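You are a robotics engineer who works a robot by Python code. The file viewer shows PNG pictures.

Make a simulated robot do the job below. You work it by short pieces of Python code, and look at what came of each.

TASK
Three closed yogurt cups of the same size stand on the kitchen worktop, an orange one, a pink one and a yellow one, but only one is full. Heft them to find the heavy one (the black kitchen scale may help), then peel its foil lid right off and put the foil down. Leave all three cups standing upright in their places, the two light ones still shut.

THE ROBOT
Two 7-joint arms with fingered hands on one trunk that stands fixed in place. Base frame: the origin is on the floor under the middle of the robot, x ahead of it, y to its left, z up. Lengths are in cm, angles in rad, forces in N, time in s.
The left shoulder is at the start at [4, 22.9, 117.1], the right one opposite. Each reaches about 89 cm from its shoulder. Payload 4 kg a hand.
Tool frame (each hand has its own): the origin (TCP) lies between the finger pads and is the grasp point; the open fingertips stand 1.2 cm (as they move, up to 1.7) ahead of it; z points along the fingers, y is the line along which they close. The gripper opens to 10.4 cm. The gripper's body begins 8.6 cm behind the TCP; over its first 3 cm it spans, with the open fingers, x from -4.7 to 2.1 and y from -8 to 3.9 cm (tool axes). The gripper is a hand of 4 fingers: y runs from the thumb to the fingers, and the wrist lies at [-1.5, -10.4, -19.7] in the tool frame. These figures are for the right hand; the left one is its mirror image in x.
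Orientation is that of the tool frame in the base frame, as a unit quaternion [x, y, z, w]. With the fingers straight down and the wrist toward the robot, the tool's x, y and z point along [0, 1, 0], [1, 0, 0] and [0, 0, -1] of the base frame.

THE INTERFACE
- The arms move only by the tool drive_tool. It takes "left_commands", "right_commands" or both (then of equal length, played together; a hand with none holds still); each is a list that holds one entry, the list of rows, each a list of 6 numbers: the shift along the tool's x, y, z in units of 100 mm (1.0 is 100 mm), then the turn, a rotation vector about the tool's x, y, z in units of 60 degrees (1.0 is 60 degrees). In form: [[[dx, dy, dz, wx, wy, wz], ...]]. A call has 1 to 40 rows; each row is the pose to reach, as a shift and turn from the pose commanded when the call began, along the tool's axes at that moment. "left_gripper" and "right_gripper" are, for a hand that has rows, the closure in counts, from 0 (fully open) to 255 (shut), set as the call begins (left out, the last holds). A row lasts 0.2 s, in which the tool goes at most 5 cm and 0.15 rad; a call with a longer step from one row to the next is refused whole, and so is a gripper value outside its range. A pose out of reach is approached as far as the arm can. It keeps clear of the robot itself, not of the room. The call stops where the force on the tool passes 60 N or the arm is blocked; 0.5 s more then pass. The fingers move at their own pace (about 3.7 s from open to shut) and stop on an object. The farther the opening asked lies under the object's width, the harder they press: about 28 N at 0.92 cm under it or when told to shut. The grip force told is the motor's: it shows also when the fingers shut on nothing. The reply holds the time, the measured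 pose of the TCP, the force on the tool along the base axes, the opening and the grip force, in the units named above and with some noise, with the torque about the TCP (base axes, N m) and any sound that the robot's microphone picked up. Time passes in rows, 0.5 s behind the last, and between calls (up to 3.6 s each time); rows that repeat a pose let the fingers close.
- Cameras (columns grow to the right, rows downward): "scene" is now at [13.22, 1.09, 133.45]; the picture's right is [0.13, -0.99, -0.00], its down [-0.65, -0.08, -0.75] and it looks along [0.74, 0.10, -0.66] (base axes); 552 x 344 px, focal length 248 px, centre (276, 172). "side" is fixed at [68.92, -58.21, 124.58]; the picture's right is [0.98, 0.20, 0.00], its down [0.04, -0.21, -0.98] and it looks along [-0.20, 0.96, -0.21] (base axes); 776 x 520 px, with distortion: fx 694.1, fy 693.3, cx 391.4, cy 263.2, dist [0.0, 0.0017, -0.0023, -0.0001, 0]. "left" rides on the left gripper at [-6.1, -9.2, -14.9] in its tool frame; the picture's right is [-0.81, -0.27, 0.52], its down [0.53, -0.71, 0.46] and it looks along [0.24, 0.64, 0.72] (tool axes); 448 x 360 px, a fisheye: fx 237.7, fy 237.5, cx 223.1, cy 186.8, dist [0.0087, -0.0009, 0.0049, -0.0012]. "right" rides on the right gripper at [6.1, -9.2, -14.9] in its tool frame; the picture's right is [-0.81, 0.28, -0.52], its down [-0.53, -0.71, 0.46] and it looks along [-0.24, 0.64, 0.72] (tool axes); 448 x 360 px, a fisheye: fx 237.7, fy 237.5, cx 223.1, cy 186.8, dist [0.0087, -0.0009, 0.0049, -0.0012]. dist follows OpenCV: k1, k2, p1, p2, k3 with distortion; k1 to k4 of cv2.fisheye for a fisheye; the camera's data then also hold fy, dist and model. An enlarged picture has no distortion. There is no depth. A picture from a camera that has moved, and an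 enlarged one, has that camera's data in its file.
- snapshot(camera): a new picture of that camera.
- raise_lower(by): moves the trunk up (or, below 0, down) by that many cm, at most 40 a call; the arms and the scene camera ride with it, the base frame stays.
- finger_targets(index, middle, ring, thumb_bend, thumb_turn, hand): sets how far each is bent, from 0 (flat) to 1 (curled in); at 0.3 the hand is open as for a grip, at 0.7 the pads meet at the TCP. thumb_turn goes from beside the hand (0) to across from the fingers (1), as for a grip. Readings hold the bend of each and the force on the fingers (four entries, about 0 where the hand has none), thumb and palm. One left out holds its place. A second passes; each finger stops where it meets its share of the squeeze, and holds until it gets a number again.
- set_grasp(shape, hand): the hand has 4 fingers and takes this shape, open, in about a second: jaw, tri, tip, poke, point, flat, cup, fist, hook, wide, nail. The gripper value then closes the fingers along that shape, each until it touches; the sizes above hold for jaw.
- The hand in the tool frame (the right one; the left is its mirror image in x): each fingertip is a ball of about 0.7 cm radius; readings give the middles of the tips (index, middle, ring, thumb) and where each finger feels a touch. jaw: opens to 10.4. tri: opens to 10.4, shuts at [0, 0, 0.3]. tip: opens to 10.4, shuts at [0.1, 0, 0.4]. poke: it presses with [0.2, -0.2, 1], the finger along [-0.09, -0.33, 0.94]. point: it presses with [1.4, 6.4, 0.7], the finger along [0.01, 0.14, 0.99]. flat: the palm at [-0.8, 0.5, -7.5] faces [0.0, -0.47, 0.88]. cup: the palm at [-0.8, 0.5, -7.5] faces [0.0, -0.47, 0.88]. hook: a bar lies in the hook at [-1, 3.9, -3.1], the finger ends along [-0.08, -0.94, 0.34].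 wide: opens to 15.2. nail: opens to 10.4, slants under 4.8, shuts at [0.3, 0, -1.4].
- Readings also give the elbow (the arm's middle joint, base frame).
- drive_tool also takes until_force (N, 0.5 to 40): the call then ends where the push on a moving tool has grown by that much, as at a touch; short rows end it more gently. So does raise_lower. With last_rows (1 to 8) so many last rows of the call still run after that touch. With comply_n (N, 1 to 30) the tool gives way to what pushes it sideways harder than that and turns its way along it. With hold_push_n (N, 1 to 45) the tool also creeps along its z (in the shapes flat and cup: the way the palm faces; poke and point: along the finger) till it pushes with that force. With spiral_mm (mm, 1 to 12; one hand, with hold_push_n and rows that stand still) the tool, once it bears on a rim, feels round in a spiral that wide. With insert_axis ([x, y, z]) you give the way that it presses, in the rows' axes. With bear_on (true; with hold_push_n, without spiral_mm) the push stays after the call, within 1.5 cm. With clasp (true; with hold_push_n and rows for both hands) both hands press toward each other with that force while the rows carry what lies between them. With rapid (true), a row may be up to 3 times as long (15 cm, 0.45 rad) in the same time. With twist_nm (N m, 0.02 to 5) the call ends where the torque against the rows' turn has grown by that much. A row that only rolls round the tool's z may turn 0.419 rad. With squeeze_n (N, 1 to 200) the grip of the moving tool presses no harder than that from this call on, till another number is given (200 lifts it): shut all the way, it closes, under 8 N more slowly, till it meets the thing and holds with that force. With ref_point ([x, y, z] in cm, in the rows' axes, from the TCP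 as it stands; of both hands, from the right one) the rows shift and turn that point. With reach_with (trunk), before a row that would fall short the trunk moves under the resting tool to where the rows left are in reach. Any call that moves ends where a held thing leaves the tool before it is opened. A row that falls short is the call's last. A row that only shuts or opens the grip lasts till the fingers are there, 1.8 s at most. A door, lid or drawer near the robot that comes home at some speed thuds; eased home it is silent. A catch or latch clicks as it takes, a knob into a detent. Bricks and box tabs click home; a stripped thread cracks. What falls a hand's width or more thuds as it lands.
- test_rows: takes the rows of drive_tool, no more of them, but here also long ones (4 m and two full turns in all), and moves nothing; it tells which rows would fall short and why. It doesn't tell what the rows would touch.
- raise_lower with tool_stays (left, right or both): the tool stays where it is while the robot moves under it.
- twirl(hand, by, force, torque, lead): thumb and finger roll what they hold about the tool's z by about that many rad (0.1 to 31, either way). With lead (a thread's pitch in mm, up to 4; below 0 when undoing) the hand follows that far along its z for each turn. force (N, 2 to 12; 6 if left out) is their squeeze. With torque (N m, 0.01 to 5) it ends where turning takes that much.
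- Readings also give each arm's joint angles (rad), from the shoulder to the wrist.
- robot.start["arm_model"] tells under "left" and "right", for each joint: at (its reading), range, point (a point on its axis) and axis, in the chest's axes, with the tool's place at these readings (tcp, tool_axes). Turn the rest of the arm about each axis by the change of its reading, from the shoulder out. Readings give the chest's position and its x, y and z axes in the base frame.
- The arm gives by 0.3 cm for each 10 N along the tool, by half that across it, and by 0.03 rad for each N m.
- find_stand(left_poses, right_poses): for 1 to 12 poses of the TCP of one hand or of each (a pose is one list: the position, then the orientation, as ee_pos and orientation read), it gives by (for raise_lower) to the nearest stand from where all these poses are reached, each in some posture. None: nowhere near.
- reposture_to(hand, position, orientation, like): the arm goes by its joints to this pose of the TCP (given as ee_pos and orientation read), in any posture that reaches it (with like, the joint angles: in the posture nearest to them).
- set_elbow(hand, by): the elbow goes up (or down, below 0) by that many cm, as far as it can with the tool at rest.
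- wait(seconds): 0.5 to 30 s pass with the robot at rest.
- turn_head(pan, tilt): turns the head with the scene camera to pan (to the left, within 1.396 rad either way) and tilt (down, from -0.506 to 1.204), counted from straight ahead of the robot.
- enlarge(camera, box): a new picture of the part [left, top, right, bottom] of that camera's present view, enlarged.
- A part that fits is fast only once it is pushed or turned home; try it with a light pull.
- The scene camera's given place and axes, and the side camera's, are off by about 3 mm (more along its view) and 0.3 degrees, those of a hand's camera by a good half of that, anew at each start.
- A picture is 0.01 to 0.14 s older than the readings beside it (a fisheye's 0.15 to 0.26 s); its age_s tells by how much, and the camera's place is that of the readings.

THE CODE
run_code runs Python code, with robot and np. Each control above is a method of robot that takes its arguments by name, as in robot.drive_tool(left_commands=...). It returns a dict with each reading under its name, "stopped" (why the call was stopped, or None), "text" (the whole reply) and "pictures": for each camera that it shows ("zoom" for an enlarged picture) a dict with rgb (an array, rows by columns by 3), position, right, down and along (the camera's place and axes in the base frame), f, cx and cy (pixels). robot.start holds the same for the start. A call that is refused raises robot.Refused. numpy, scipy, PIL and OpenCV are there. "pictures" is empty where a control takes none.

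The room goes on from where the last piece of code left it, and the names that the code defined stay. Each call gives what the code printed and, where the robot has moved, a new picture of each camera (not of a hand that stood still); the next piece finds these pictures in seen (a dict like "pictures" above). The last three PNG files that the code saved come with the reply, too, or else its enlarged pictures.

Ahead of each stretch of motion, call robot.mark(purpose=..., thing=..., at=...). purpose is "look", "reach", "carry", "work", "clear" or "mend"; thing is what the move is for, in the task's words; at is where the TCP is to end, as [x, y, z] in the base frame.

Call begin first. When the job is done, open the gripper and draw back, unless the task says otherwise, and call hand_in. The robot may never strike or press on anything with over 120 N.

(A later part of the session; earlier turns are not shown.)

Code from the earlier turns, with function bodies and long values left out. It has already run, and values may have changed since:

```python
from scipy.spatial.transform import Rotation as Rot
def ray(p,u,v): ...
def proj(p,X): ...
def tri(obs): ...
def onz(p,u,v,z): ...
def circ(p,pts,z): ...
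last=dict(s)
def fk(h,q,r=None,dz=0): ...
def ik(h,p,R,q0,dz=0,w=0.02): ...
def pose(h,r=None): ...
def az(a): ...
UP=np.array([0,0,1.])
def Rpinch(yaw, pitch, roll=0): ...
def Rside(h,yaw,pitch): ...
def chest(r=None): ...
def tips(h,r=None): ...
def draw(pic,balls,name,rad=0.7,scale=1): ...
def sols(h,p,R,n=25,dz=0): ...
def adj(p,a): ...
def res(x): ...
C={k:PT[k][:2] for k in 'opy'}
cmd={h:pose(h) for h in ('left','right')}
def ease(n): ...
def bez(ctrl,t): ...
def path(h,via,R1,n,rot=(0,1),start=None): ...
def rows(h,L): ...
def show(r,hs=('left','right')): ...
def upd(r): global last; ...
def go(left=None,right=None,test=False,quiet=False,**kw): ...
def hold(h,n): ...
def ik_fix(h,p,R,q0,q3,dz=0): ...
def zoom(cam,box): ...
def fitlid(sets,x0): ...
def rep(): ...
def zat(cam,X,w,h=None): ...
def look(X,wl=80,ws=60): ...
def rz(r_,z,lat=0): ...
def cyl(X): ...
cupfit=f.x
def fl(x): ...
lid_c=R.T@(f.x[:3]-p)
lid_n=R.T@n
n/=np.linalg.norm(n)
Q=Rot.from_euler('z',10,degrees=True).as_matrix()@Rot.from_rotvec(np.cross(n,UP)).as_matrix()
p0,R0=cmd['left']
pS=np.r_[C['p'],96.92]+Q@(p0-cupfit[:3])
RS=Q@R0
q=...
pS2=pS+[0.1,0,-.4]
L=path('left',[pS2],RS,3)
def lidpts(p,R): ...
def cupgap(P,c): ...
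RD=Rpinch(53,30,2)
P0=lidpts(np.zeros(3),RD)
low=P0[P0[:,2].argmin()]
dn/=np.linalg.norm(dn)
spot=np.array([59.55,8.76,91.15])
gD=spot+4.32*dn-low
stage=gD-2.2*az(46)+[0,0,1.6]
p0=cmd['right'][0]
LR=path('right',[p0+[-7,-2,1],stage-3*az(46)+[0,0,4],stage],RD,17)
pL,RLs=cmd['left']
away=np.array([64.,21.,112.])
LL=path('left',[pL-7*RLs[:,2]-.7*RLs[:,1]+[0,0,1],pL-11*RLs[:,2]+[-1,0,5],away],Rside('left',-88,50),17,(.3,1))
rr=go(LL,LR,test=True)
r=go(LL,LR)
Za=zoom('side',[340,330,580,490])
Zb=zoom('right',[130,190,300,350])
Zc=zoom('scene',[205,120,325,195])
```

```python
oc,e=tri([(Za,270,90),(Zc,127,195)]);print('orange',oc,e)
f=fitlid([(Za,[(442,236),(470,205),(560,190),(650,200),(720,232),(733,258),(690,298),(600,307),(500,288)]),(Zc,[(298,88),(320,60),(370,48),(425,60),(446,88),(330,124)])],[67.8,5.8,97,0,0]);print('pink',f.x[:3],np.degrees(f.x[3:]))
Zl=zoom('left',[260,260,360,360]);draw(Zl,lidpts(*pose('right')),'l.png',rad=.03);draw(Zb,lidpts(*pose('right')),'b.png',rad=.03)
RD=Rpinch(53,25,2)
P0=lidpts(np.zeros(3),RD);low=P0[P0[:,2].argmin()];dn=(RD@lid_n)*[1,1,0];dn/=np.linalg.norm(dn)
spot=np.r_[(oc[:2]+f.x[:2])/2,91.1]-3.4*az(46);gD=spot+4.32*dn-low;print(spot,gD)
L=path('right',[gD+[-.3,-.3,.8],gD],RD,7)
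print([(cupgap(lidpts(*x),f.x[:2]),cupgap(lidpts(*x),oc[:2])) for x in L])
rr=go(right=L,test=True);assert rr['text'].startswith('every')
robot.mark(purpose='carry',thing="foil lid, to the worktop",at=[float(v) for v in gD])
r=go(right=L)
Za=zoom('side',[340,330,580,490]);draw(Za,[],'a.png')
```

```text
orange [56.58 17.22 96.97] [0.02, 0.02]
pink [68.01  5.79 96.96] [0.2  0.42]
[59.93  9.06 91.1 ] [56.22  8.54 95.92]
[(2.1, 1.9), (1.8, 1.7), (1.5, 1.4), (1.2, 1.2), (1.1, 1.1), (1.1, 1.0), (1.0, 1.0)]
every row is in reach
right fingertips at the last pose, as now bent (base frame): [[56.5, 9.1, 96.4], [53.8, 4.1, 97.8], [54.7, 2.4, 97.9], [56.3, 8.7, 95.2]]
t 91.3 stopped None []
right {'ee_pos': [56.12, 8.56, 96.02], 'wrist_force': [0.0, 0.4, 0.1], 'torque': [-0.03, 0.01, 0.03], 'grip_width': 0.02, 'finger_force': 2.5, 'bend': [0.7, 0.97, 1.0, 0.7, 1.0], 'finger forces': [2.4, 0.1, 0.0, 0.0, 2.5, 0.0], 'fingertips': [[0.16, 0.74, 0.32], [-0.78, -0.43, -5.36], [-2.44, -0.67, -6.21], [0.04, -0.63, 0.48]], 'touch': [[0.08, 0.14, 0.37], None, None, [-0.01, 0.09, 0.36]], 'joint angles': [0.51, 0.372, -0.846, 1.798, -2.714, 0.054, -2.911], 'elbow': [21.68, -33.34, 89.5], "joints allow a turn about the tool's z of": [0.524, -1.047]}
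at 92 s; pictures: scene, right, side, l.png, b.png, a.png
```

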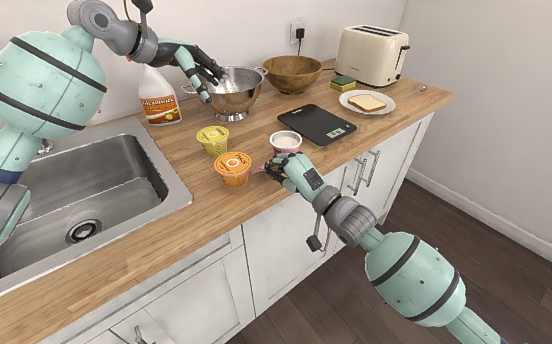

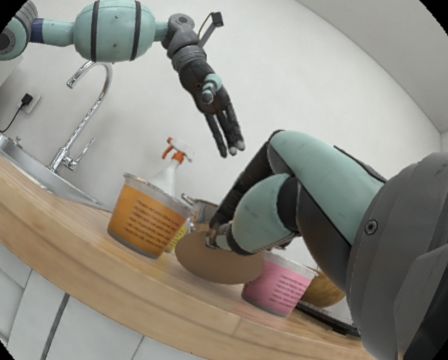

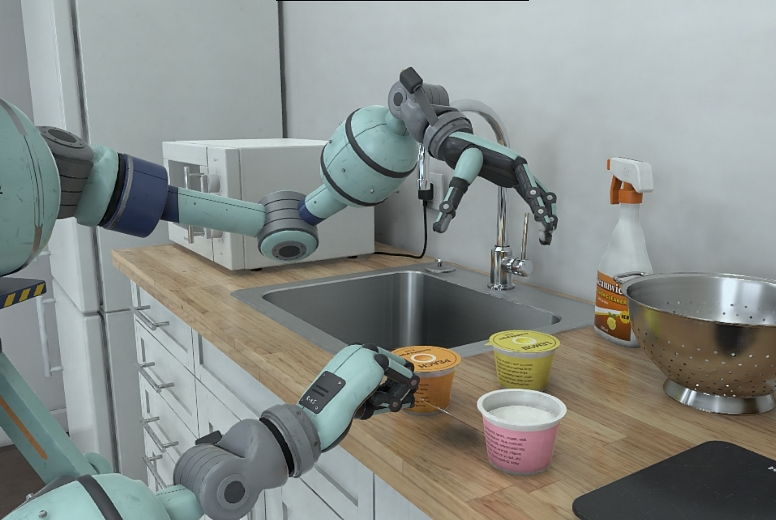

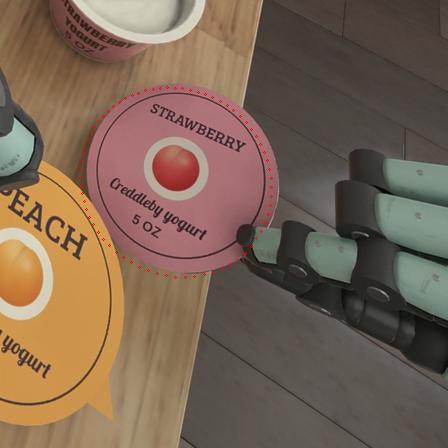

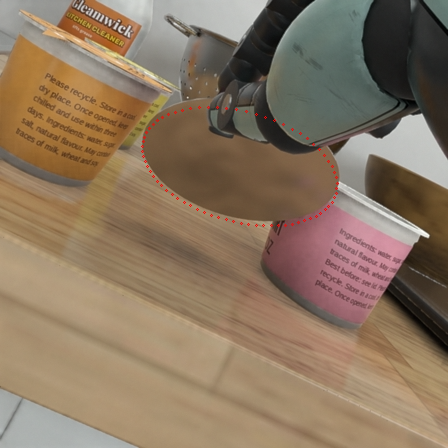

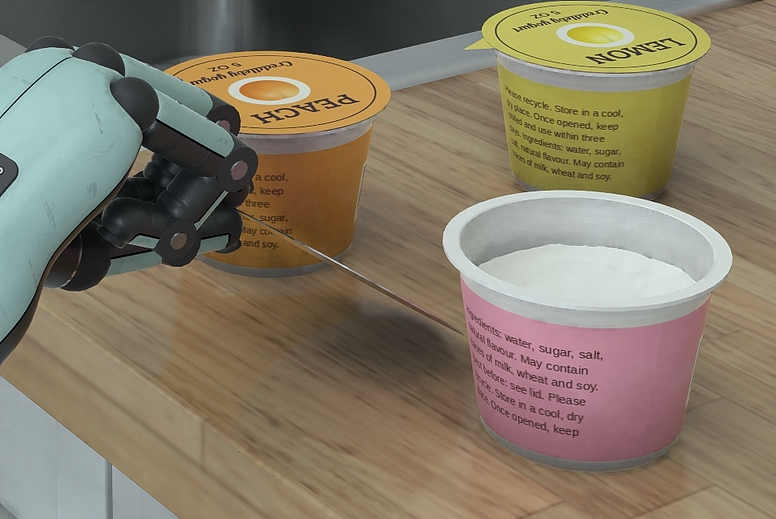

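```python
gD2=gD+[0.1,0.15,-.6]
r=go(right=path('right',[gD2],RD,2))
out=gD2-3.2*az(53)+[0,0,-.5]
robot.mark(purpose='clear',thing="foil lid",at=[float(v) for v in out])
r=go(right=hold('right',2)+path('right',[gD2+[0,0,-.6]-.5*az(53),out],RD,6),right_gripper=205)
Za=zoom('side',[340,330,580,490]);Zl=zoom('left',[230,220,370,360]);Zc=zoom('scene',[205,120,325,195])
```

```text
t 96.1 stopped None []
right {'ee_pos': [56.28, 8.78, 95.33], 'wrist_force': [0.0, 0.3, 0.1], 'torque': [0.0, 0.02, 0.01], 'grip_width': 0.02, 'finger_force': 3.0, 'bend': [0.7, 0.97, 1.0, 0.7, 1.0], 'finger forces': [2.6, 0.0, 0.1, 0.0, 2.4, 0.0], 'fingertips': [[0.16, 0.74, 0.32], [-0.78, -0.43, -5.36], [-2.44, -0.67, -6.21], [-0.04, -0.47, 0.42]], 'touch': [[0.0, 0.28, 0.37], None, None, [0.02, 0.08, 0.28]], 'joint angles': [0.508, 0.368, -0.855, 1.78, -2.716, 0.037, -2.913], 'elbow': [21.56, -33.16, 89.38], "joints allow a turn about the tool's z of": [0.524, -1.047]}
t 99.3 stopped None []
right {'ee_pos': [54.45, 6.08, 94.87], 'wrist_force': [-1.4, 0.5, -0.5], 'torque': [0.01, 0.0, -0.01], 'grip_width': 1.98, 'finger_force': 0.1, 'bend': [0.61, 0.93, 0.95, 0.62, 1.0], 'finger forces': [0.1, 0.0, 0.0, 0.1, 0.1, 0.0], 'fingertips': [[0.03, 1.68, 0.44], [-0.71, -0.41, -4.69], [-2.49, -0.72, -5.47], [-0.11, -1.76, 0.24]], 'joint angles': [0.45, 0.445, -0.834, 1.862, -2.712, 0.024, -2.909], 'elbow': [19.81, -35.69, 89.64], "joints allow a turn about the tool's z of": [0.524, -0.873]}
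at 100 s; pictures: scene, right, side, 200_zoom.png, 201_zoom.png, 202_zoom.png
```

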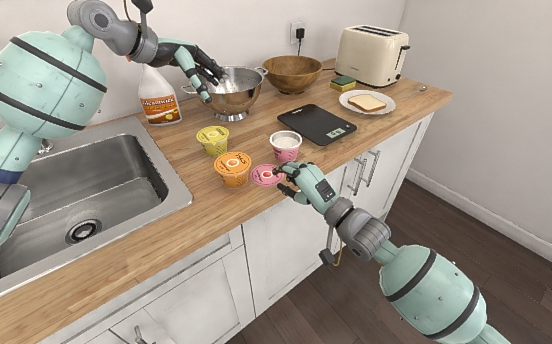

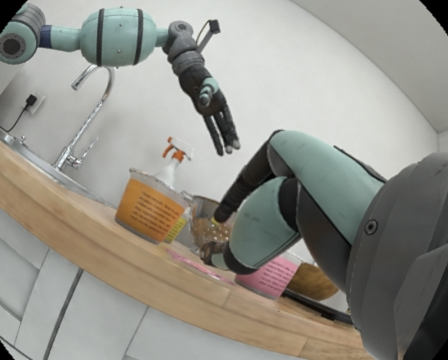

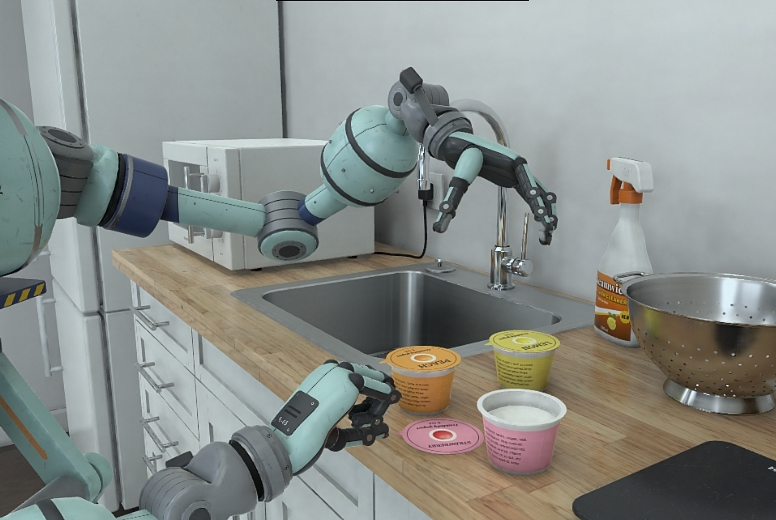

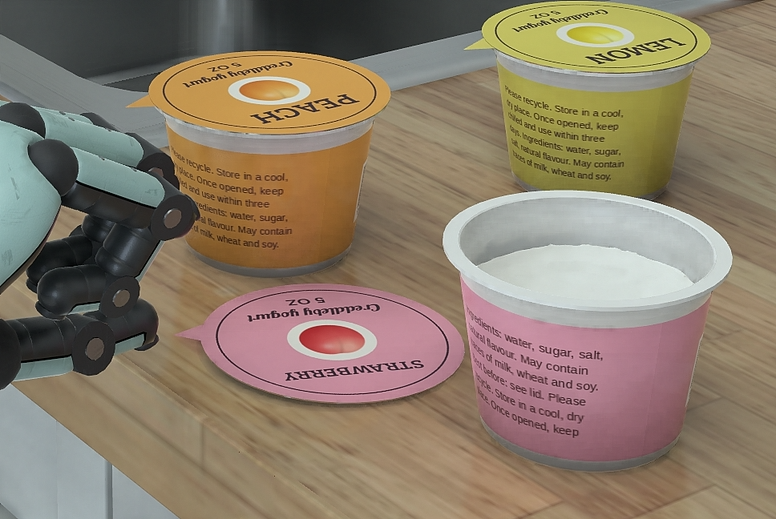

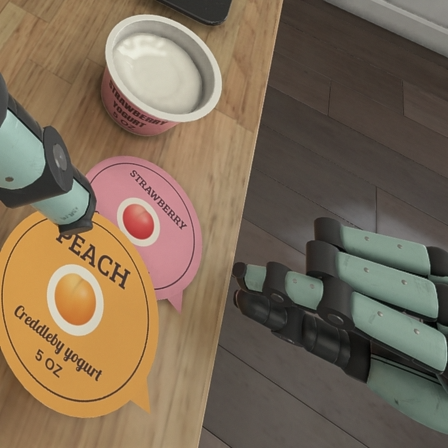

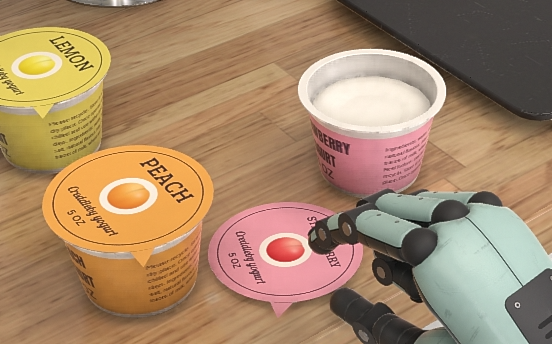

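```python
end=np.array([52.,-7.,108.])
L=path('right',[out-4*az(50)+[0,0,4],end],Rpinch(47,48,5),13)
rr=go(right=L,test=True);assert rr['text'].startswith('every')
robot.mark(purpose='clear',thing="foil lid and yogurt cups",at=[float(v) for v in end])
r=go(right=L,right_gripper=0)
Za=zoom('side',[370,310,590,490]);Zc=zoom('scene',[185,110,315,200]);Zl=zoom('left',[130,200,340,360])
print('foil',onz(Za,281,349,91.4))
```

```text
every row is in reach
right fingertips at the last pose, as now bent (base frame): [[53.1, -5.9, 108.9], [50.2, -10.0, 111.2], [50.8, -11.8, 111.5], [51.2, -7.7, 106.6]]
t 107.5 stopped None []
right {'ee_pos': [51.97, -7.09, 108.12], 'wrist_force': [0.8, 0.9, -0.8], 'torque': [0.0, 0.02, 0.02], 'grip_width': 9.74, 'finger_force': 0.0, 'bend': [0.31, 0.93, 0.95, 0.3, 0.97], 'finger forces': [0.0, 0.0, 0.0, 0.1, 0.0, 0.0], 'fingertips': [[-0.06, 5.71, 0.2], [-0.71, -0.41, -4.69], [-2.49, -0.72, -5.47], [0.01, -5.91, 0.2]], 'joint angles': [0.707, 0.771, -0.572, 2.306, -2.361, 0.852, -2.67], 'elbow': [22.62, -45.45, 99.22], "joints allow a turn about the tool's z of": [1.396, -0.175]}
foil [59.86 10.2  91.4 ]
at 108 s; pictures: scene, right, side, 206_zoom.png, 207_zoom.png, 208_zoom.png
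```

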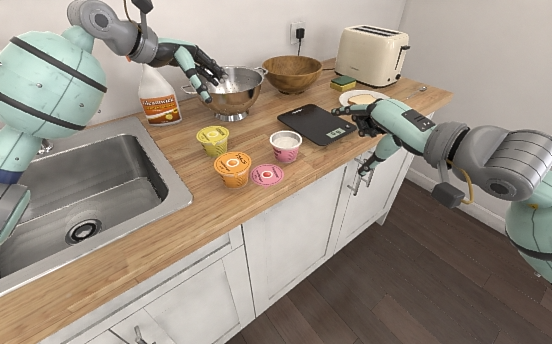

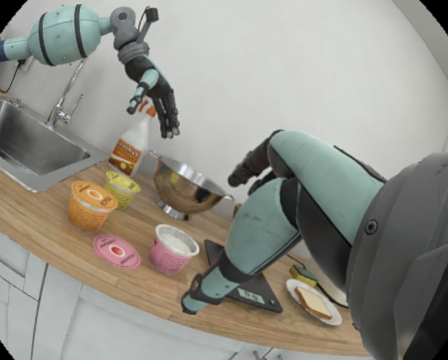

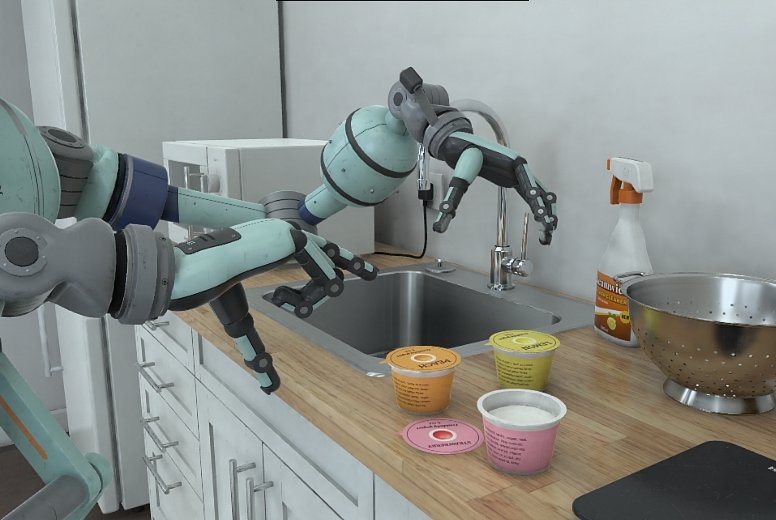

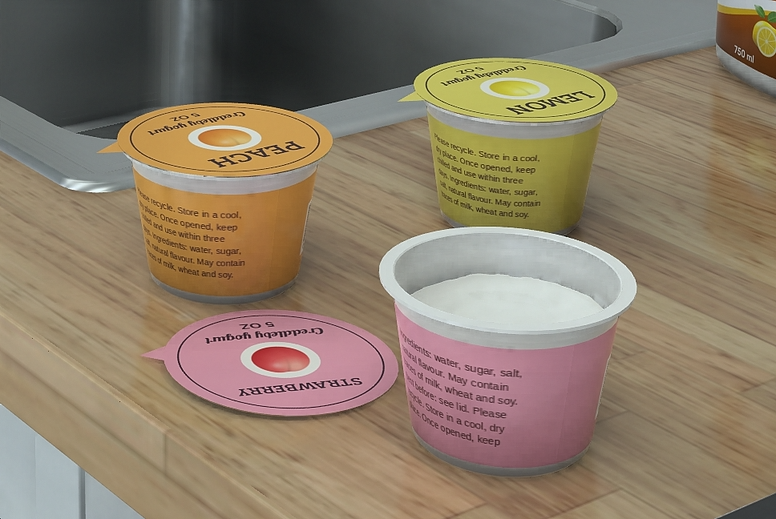

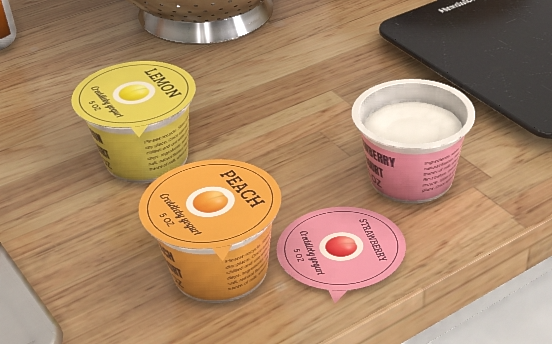

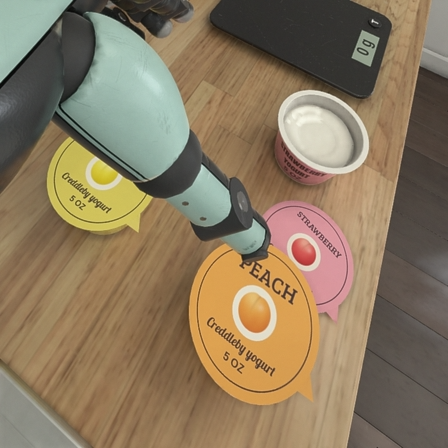

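Request:
hand_in()

```text
Handed in.
```

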